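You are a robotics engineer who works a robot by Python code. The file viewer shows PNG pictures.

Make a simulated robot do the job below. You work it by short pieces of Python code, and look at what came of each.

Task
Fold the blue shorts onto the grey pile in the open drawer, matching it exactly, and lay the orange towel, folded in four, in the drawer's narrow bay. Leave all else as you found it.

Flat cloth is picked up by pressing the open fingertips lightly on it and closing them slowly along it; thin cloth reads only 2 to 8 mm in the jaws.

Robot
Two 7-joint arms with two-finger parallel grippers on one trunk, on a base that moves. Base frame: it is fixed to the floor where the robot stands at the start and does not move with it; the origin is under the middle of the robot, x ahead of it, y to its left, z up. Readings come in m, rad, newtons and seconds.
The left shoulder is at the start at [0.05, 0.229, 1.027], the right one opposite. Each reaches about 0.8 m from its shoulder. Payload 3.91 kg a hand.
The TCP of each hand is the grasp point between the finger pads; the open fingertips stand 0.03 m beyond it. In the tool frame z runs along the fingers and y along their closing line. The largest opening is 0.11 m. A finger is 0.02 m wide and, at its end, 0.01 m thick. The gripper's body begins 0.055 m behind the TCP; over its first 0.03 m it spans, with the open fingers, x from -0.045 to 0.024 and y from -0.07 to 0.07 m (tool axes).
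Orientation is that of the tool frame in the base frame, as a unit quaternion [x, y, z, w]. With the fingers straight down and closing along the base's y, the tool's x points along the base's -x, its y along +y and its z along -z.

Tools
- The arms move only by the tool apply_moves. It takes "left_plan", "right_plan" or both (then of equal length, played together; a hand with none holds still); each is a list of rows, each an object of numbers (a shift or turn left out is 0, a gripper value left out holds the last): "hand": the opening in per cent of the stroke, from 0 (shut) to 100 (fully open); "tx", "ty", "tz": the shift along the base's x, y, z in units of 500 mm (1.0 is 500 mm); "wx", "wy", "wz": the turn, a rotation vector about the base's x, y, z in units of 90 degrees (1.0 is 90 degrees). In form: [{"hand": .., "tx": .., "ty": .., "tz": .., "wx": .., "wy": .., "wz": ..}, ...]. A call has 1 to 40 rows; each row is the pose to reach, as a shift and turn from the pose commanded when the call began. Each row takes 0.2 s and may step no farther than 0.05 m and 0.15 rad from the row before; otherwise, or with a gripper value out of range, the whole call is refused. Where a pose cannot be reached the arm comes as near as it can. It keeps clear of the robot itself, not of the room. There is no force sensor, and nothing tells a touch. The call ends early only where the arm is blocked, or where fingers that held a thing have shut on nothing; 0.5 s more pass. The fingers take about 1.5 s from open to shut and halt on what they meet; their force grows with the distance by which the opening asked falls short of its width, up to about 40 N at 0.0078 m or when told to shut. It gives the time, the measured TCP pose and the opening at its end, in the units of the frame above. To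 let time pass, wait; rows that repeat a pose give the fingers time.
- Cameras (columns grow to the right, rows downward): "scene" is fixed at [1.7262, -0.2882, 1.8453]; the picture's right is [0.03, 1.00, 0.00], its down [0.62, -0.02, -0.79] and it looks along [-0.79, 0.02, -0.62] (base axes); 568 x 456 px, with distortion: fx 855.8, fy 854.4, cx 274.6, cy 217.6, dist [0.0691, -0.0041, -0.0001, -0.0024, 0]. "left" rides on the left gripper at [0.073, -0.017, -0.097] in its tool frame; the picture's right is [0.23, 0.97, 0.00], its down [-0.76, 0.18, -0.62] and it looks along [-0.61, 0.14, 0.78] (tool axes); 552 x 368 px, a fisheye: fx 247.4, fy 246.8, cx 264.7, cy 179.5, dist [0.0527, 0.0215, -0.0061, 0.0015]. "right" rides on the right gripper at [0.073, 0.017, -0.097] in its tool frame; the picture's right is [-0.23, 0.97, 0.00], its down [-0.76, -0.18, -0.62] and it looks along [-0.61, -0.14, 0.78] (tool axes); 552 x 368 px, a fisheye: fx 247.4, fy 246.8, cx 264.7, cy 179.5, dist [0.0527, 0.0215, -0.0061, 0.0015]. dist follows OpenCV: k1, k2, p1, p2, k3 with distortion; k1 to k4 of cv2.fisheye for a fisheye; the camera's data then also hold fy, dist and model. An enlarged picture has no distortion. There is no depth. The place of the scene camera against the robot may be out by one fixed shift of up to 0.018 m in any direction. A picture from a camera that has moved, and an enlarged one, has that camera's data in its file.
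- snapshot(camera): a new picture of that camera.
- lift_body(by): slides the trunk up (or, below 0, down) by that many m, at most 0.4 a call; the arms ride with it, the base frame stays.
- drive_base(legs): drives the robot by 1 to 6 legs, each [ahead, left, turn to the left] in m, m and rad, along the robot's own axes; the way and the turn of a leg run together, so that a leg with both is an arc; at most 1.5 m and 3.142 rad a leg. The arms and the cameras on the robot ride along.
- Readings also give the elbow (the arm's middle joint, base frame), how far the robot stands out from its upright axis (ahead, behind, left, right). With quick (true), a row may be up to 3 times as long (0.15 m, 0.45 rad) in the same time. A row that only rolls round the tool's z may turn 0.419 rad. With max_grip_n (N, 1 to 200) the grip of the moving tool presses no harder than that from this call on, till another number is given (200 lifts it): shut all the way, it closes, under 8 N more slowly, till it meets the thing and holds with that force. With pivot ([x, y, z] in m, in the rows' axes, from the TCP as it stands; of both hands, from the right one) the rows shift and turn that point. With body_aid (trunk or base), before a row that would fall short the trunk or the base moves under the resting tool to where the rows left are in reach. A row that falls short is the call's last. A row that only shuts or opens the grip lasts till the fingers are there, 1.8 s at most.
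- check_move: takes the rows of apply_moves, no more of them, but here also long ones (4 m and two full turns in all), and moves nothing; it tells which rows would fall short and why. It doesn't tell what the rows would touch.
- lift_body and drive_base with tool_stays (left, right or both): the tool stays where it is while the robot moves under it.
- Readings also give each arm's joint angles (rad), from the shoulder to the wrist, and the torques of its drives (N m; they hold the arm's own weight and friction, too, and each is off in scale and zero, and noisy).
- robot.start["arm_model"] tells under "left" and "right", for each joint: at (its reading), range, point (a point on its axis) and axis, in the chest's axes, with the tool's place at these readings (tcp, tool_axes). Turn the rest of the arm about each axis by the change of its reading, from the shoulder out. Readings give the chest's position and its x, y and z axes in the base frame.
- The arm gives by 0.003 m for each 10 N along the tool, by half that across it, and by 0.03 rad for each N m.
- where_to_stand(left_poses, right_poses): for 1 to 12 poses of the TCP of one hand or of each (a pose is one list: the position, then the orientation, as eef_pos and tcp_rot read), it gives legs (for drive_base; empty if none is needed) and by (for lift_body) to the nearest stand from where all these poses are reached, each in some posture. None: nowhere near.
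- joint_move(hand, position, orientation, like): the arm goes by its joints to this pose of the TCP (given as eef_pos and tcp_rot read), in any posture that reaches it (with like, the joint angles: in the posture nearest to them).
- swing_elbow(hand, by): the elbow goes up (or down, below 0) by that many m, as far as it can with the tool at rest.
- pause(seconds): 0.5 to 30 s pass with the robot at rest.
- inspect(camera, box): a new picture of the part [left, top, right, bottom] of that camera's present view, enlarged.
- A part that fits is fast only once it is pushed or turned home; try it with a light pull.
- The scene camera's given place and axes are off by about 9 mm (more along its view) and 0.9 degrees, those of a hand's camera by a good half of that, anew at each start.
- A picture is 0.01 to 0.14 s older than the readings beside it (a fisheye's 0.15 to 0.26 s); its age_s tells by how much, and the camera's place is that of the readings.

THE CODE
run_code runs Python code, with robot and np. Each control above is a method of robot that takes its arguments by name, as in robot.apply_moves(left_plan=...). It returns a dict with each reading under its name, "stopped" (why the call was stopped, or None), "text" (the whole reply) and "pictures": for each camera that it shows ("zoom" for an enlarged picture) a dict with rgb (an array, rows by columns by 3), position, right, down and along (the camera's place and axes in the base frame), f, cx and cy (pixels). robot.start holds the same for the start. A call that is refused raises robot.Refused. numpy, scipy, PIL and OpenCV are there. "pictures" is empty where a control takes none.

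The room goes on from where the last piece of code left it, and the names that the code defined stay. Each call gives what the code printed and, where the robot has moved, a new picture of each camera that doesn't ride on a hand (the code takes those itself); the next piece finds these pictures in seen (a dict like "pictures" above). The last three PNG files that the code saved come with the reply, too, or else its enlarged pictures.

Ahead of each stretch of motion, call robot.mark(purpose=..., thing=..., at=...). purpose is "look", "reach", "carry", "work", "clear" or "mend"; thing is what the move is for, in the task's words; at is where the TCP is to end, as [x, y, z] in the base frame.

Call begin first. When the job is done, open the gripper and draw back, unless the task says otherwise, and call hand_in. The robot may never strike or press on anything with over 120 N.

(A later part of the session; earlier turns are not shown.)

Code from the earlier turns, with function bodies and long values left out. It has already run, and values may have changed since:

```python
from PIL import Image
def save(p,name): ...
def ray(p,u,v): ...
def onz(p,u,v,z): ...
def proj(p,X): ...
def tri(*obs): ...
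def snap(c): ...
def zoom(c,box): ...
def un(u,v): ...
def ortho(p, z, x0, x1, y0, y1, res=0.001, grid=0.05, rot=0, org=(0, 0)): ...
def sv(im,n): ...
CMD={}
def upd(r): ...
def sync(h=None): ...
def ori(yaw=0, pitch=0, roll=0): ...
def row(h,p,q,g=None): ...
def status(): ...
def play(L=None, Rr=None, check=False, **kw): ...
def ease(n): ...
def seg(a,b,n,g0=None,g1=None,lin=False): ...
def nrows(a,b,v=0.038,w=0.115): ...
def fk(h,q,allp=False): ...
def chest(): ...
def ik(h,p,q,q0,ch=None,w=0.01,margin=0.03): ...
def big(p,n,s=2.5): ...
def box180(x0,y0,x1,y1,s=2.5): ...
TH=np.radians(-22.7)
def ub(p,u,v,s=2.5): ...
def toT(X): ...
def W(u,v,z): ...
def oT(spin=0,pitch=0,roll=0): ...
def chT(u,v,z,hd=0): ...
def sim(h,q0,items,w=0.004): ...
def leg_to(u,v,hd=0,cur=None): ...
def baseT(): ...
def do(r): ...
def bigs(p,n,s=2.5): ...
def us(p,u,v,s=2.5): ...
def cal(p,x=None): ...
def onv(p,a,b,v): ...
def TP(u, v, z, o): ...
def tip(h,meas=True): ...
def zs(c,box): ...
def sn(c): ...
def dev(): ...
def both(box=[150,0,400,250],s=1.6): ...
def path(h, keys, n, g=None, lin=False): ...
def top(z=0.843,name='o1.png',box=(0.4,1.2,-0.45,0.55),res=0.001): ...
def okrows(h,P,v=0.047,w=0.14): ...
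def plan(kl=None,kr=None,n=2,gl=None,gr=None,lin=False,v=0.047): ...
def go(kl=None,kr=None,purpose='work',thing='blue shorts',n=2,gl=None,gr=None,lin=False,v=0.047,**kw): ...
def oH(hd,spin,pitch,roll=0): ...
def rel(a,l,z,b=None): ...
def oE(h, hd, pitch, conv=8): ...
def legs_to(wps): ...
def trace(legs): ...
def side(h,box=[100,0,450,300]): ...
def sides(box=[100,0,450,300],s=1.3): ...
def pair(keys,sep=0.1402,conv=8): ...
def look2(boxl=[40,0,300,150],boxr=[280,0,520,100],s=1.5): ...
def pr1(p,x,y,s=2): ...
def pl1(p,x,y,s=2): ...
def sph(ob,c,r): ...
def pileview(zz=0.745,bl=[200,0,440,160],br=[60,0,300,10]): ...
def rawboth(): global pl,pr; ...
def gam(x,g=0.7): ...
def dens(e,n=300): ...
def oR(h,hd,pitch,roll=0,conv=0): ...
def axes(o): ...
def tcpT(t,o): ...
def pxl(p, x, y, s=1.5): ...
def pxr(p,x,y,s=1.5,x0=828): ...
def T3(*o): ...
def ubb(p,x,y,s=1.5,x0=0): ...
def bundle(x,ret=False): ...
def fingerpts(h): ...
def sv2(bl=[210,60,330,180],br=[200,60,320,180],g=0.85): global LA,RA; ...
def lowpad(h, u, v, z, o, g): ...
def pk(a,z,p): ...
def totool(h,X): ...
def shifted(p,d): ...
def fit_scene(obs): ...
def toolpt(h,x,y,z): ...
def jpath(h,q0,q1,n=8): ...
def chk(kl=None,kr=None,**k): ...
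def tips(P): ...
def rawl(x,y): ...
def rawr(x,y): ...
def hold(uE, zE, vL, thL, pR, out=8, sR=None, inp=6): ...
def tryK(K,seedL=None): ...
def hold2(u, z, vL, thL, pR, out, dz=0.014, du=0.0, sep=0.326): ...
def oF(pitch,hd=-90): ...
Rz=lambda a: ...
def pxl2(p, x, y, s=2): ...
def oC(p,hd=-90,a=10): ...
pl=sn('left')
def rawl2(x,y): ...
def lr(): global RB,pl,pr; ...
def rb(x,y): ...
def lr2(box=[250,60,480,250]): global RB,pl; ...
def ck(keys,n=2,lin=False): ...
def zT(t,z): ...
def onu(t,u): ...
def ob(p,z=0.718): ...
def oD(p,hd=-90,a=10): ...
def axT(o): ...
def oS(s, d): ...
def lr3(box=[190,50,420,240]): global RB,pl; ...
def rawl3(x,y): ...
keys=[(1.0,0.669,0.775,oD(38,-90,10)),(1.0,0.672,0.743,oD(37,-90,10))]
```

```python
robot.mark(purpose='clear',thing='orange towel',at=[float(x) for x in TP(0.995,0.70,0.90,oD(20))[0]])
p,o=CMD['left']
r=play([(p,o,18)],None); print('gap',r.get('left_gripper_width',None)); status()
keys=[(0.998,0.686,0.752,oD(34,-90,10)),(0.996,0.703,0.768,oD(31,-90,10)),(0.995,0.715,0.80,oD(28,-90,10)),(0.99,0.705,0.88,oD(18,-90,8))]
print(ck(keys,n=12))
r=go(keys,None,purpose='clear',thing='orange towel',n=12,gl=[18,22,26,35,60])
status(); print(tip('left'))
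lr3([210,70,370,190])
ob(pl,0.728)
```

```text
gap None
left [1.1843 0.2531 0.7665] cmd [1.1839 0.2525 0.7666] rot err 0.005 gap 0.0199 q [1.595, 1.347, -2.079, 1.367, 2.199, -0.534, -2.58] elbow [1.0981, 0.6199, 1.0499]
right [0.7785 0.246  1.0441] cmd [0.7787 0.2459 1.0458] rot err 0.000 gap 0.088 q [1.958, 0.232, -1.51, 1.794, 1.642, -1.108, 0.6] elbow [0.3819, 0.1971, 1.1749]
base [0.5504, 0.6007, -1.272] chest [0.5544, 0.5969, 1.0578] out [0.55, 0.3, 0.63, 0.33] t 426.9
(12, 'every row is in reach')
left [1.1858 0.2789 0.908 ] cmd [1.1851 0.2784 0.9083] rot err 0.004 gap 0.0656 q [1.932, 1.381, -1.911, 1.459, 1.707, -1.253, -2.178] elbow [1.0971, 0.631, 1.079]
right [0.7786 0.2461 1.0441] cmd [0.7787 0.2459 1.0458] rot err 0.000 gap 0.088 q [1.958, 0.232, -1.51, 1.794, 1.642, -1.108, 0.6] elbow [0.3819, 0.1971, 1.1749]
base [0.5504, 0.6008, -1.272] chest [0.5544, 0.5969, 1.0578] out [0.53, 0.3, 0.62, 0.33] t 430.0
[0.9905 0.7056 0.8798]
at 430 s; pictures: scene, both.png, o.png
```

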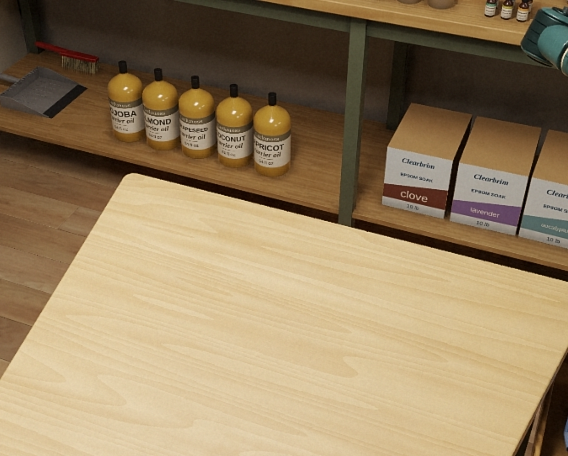

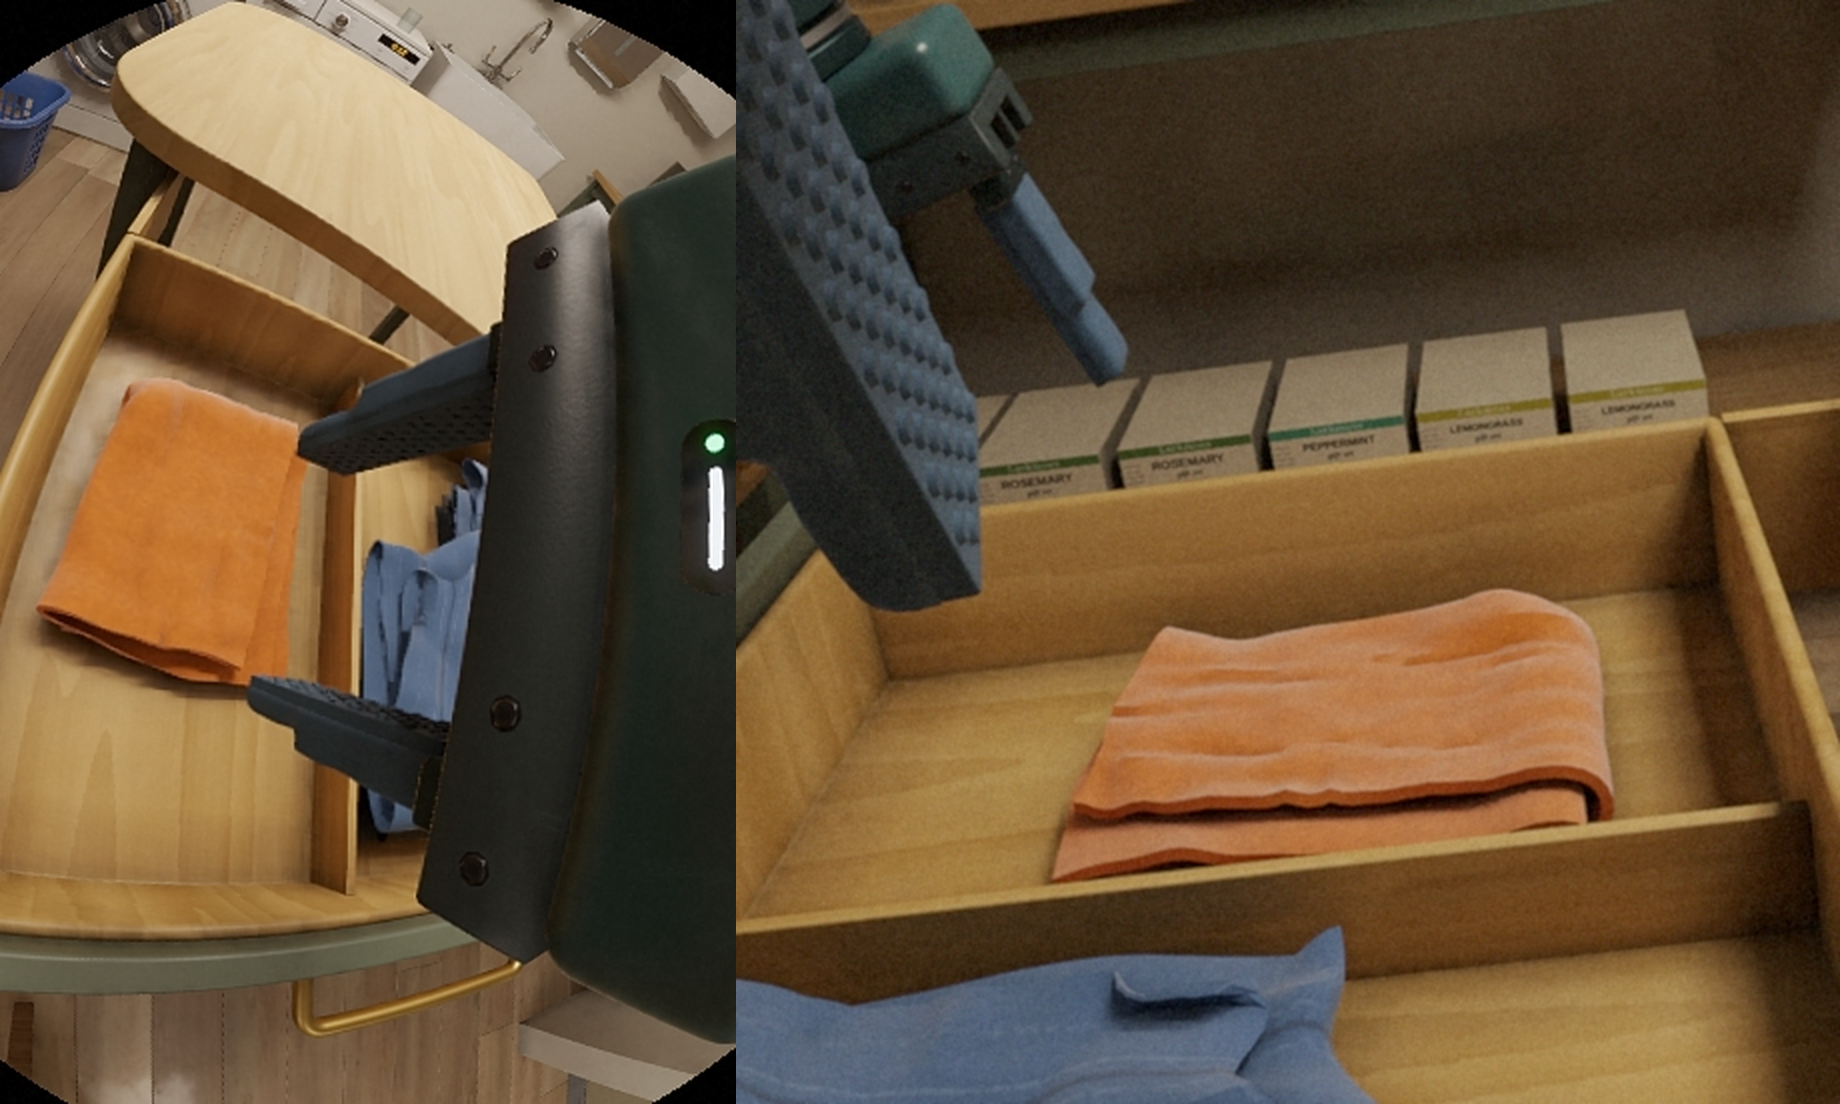

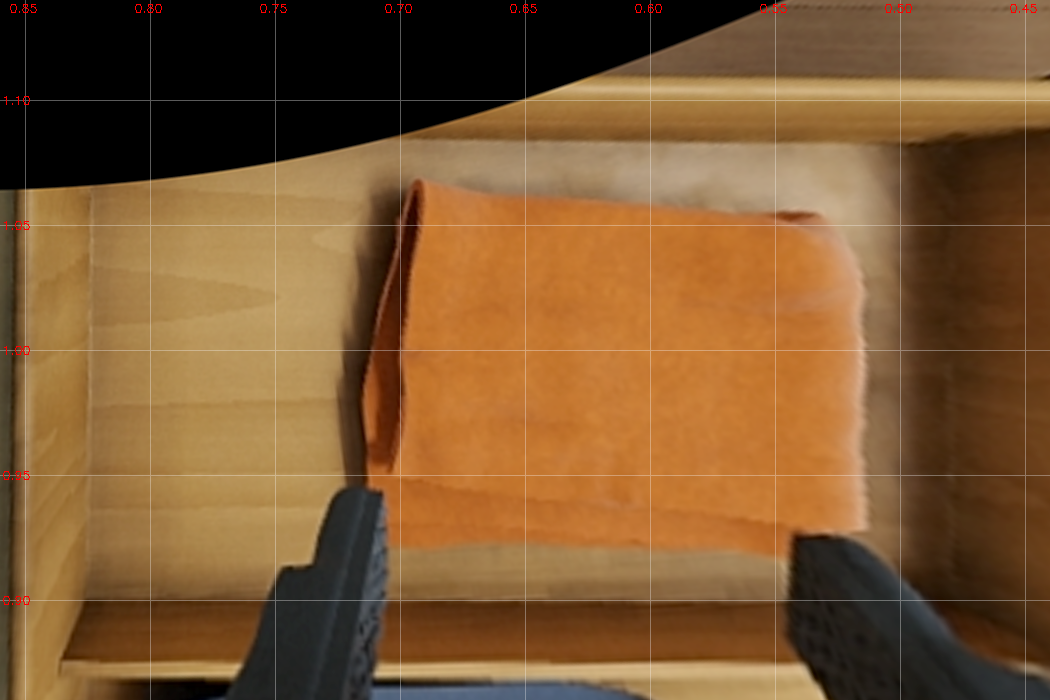

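```python
keys=[(0.95,0.72,0.96,oD(12,-90,8)),(0.87,0.74,1.03,oD(6,-90,10))]
print(ck(keys,n=9))
r=go(keys,None,purpose='clear',thing='orange towel',n=9,gl=[60,100])
status(); print(tip('left'))
lr3([180,0,420,230])
Image.fromarray(gam(ortho(pl,0.745,0.50,1.12,0.42,0.88,rot=TH,res=0.0006),0.8)).save('o.png')
```

```text
(9, 'every row is in reach')
left [1.0842 0.3526 1.0592] cmd [1.0846 0.3518 1.0594] rot err 0.002 gap 0.11 q [2.311, 1.391, -1.775, 1.827, 1.686, -1.899, -1.824] elbow [1.0931, 0.6471, 1.1049]
right [0.7784 0.246  1.0441] cmd [0.7787 0.2459 1.0458] rot err 0.000 gap 0.088 q [1.958, 0.232, -1.51, 1.794, 1.644, -1.11, 0.6] elbow [0.3821, 0.197, 1.1741]
base [0.5504, 0.6007, -1.272] chest [0.5543, 0.5969, 1.0573] out [0.46, 0.3, 0.59, 0.33] t 432.2
[0.8694 0.7406 1.0298]
at 432 s; pictures: scene, both.png, o.png
```

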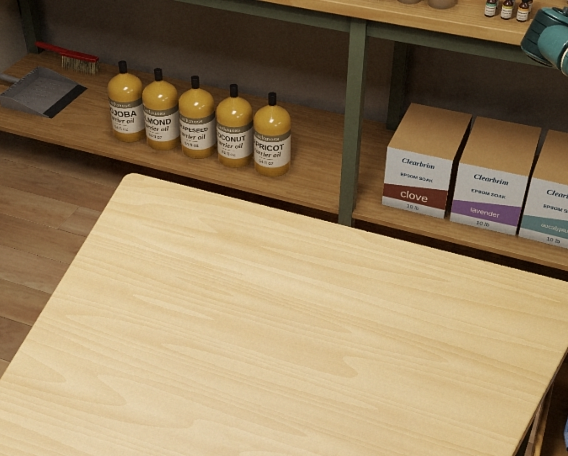

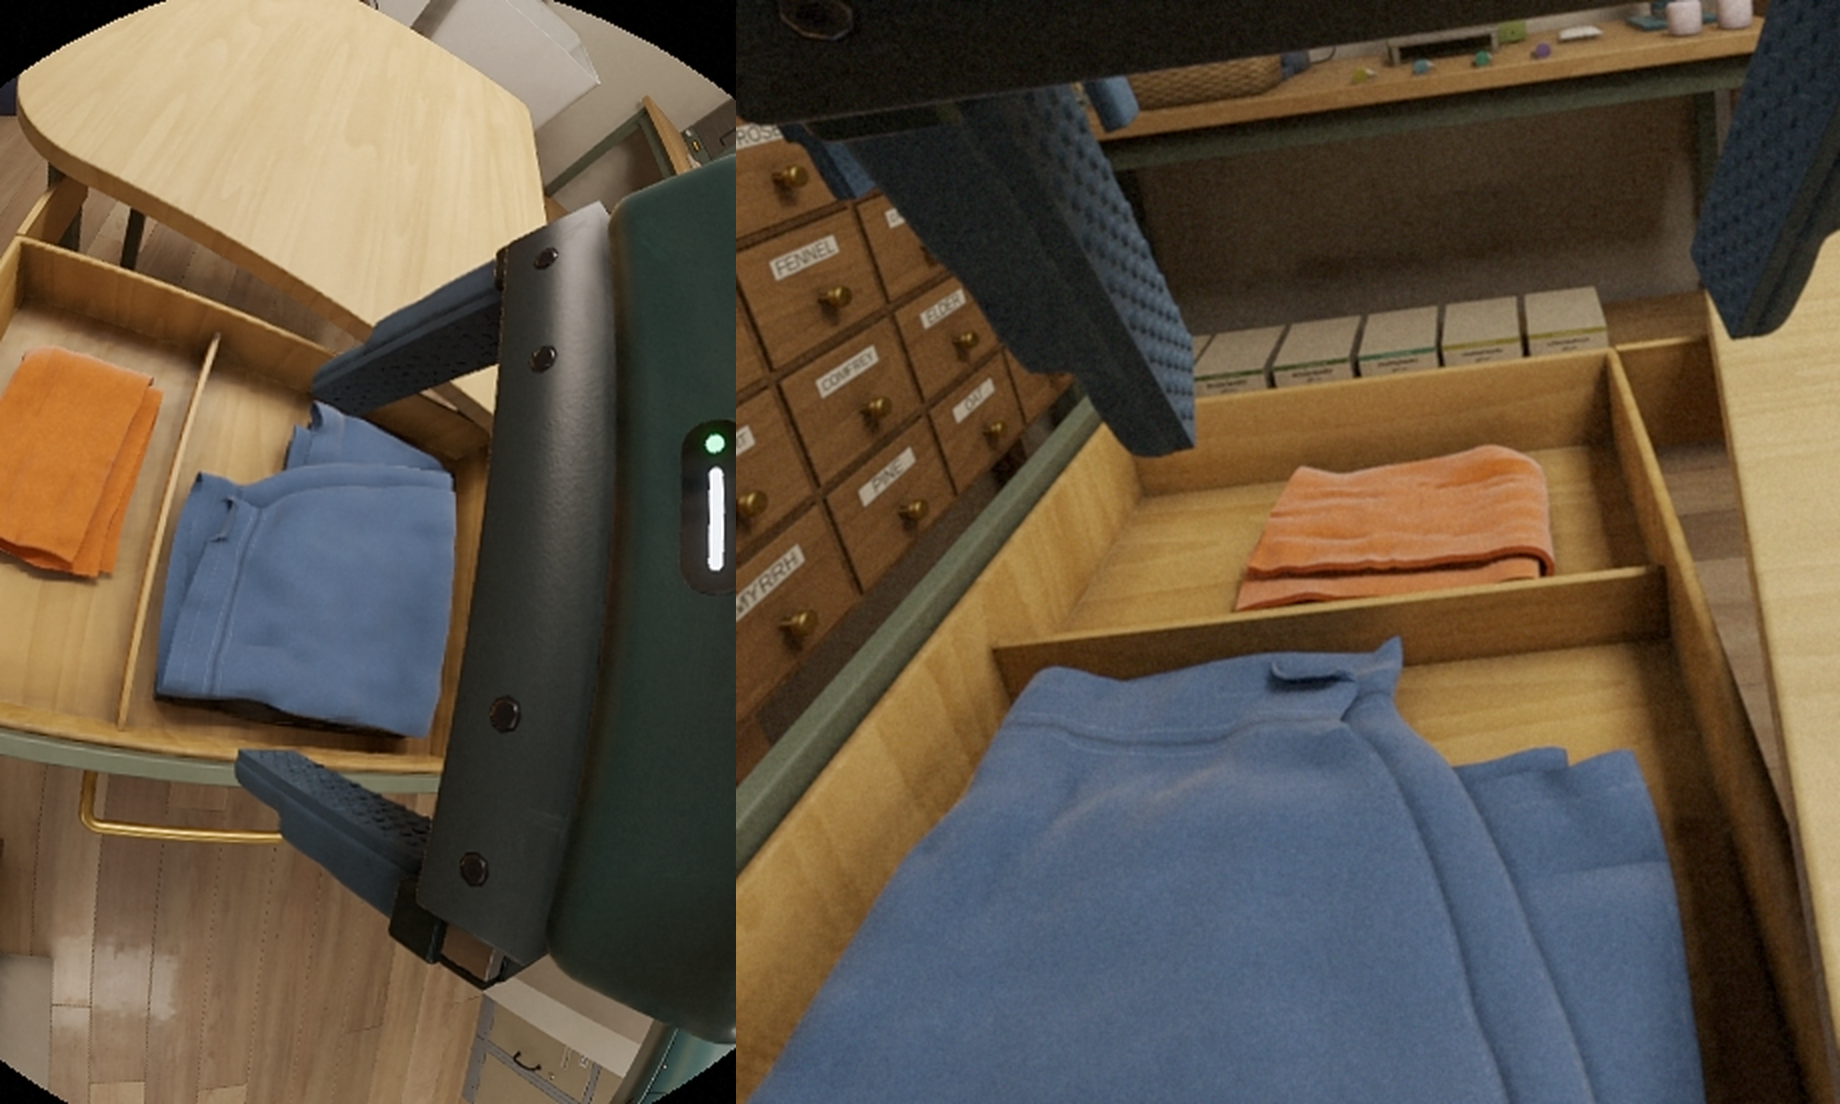

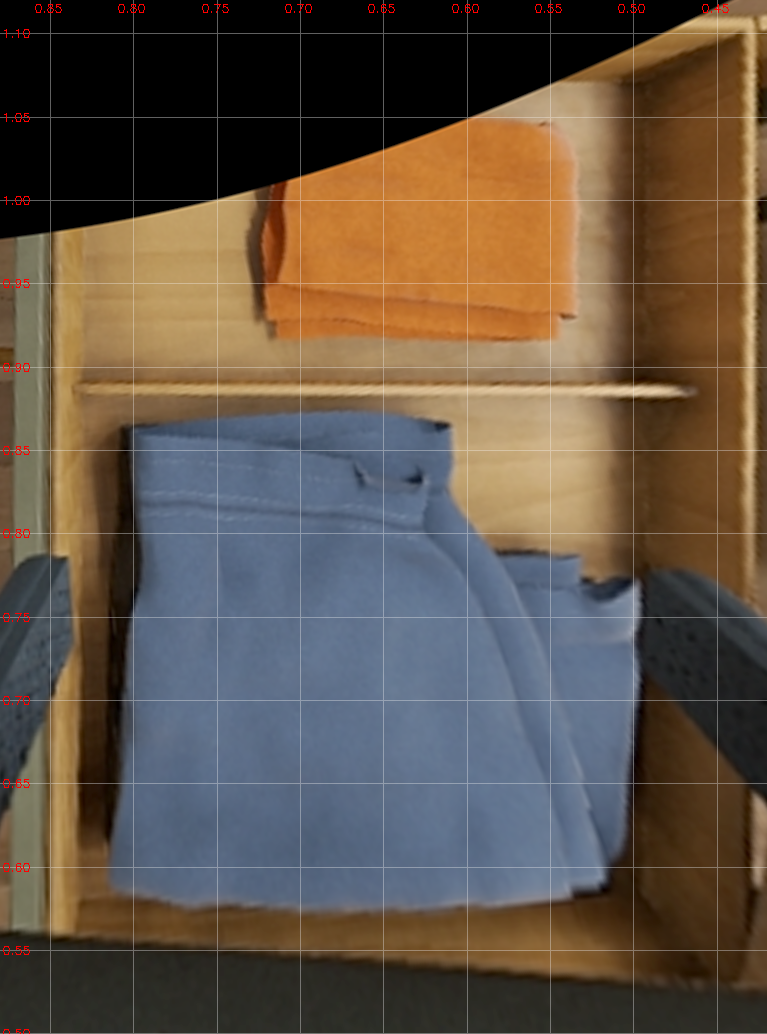

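Request:
hand_in()

```text
Handed in.
```

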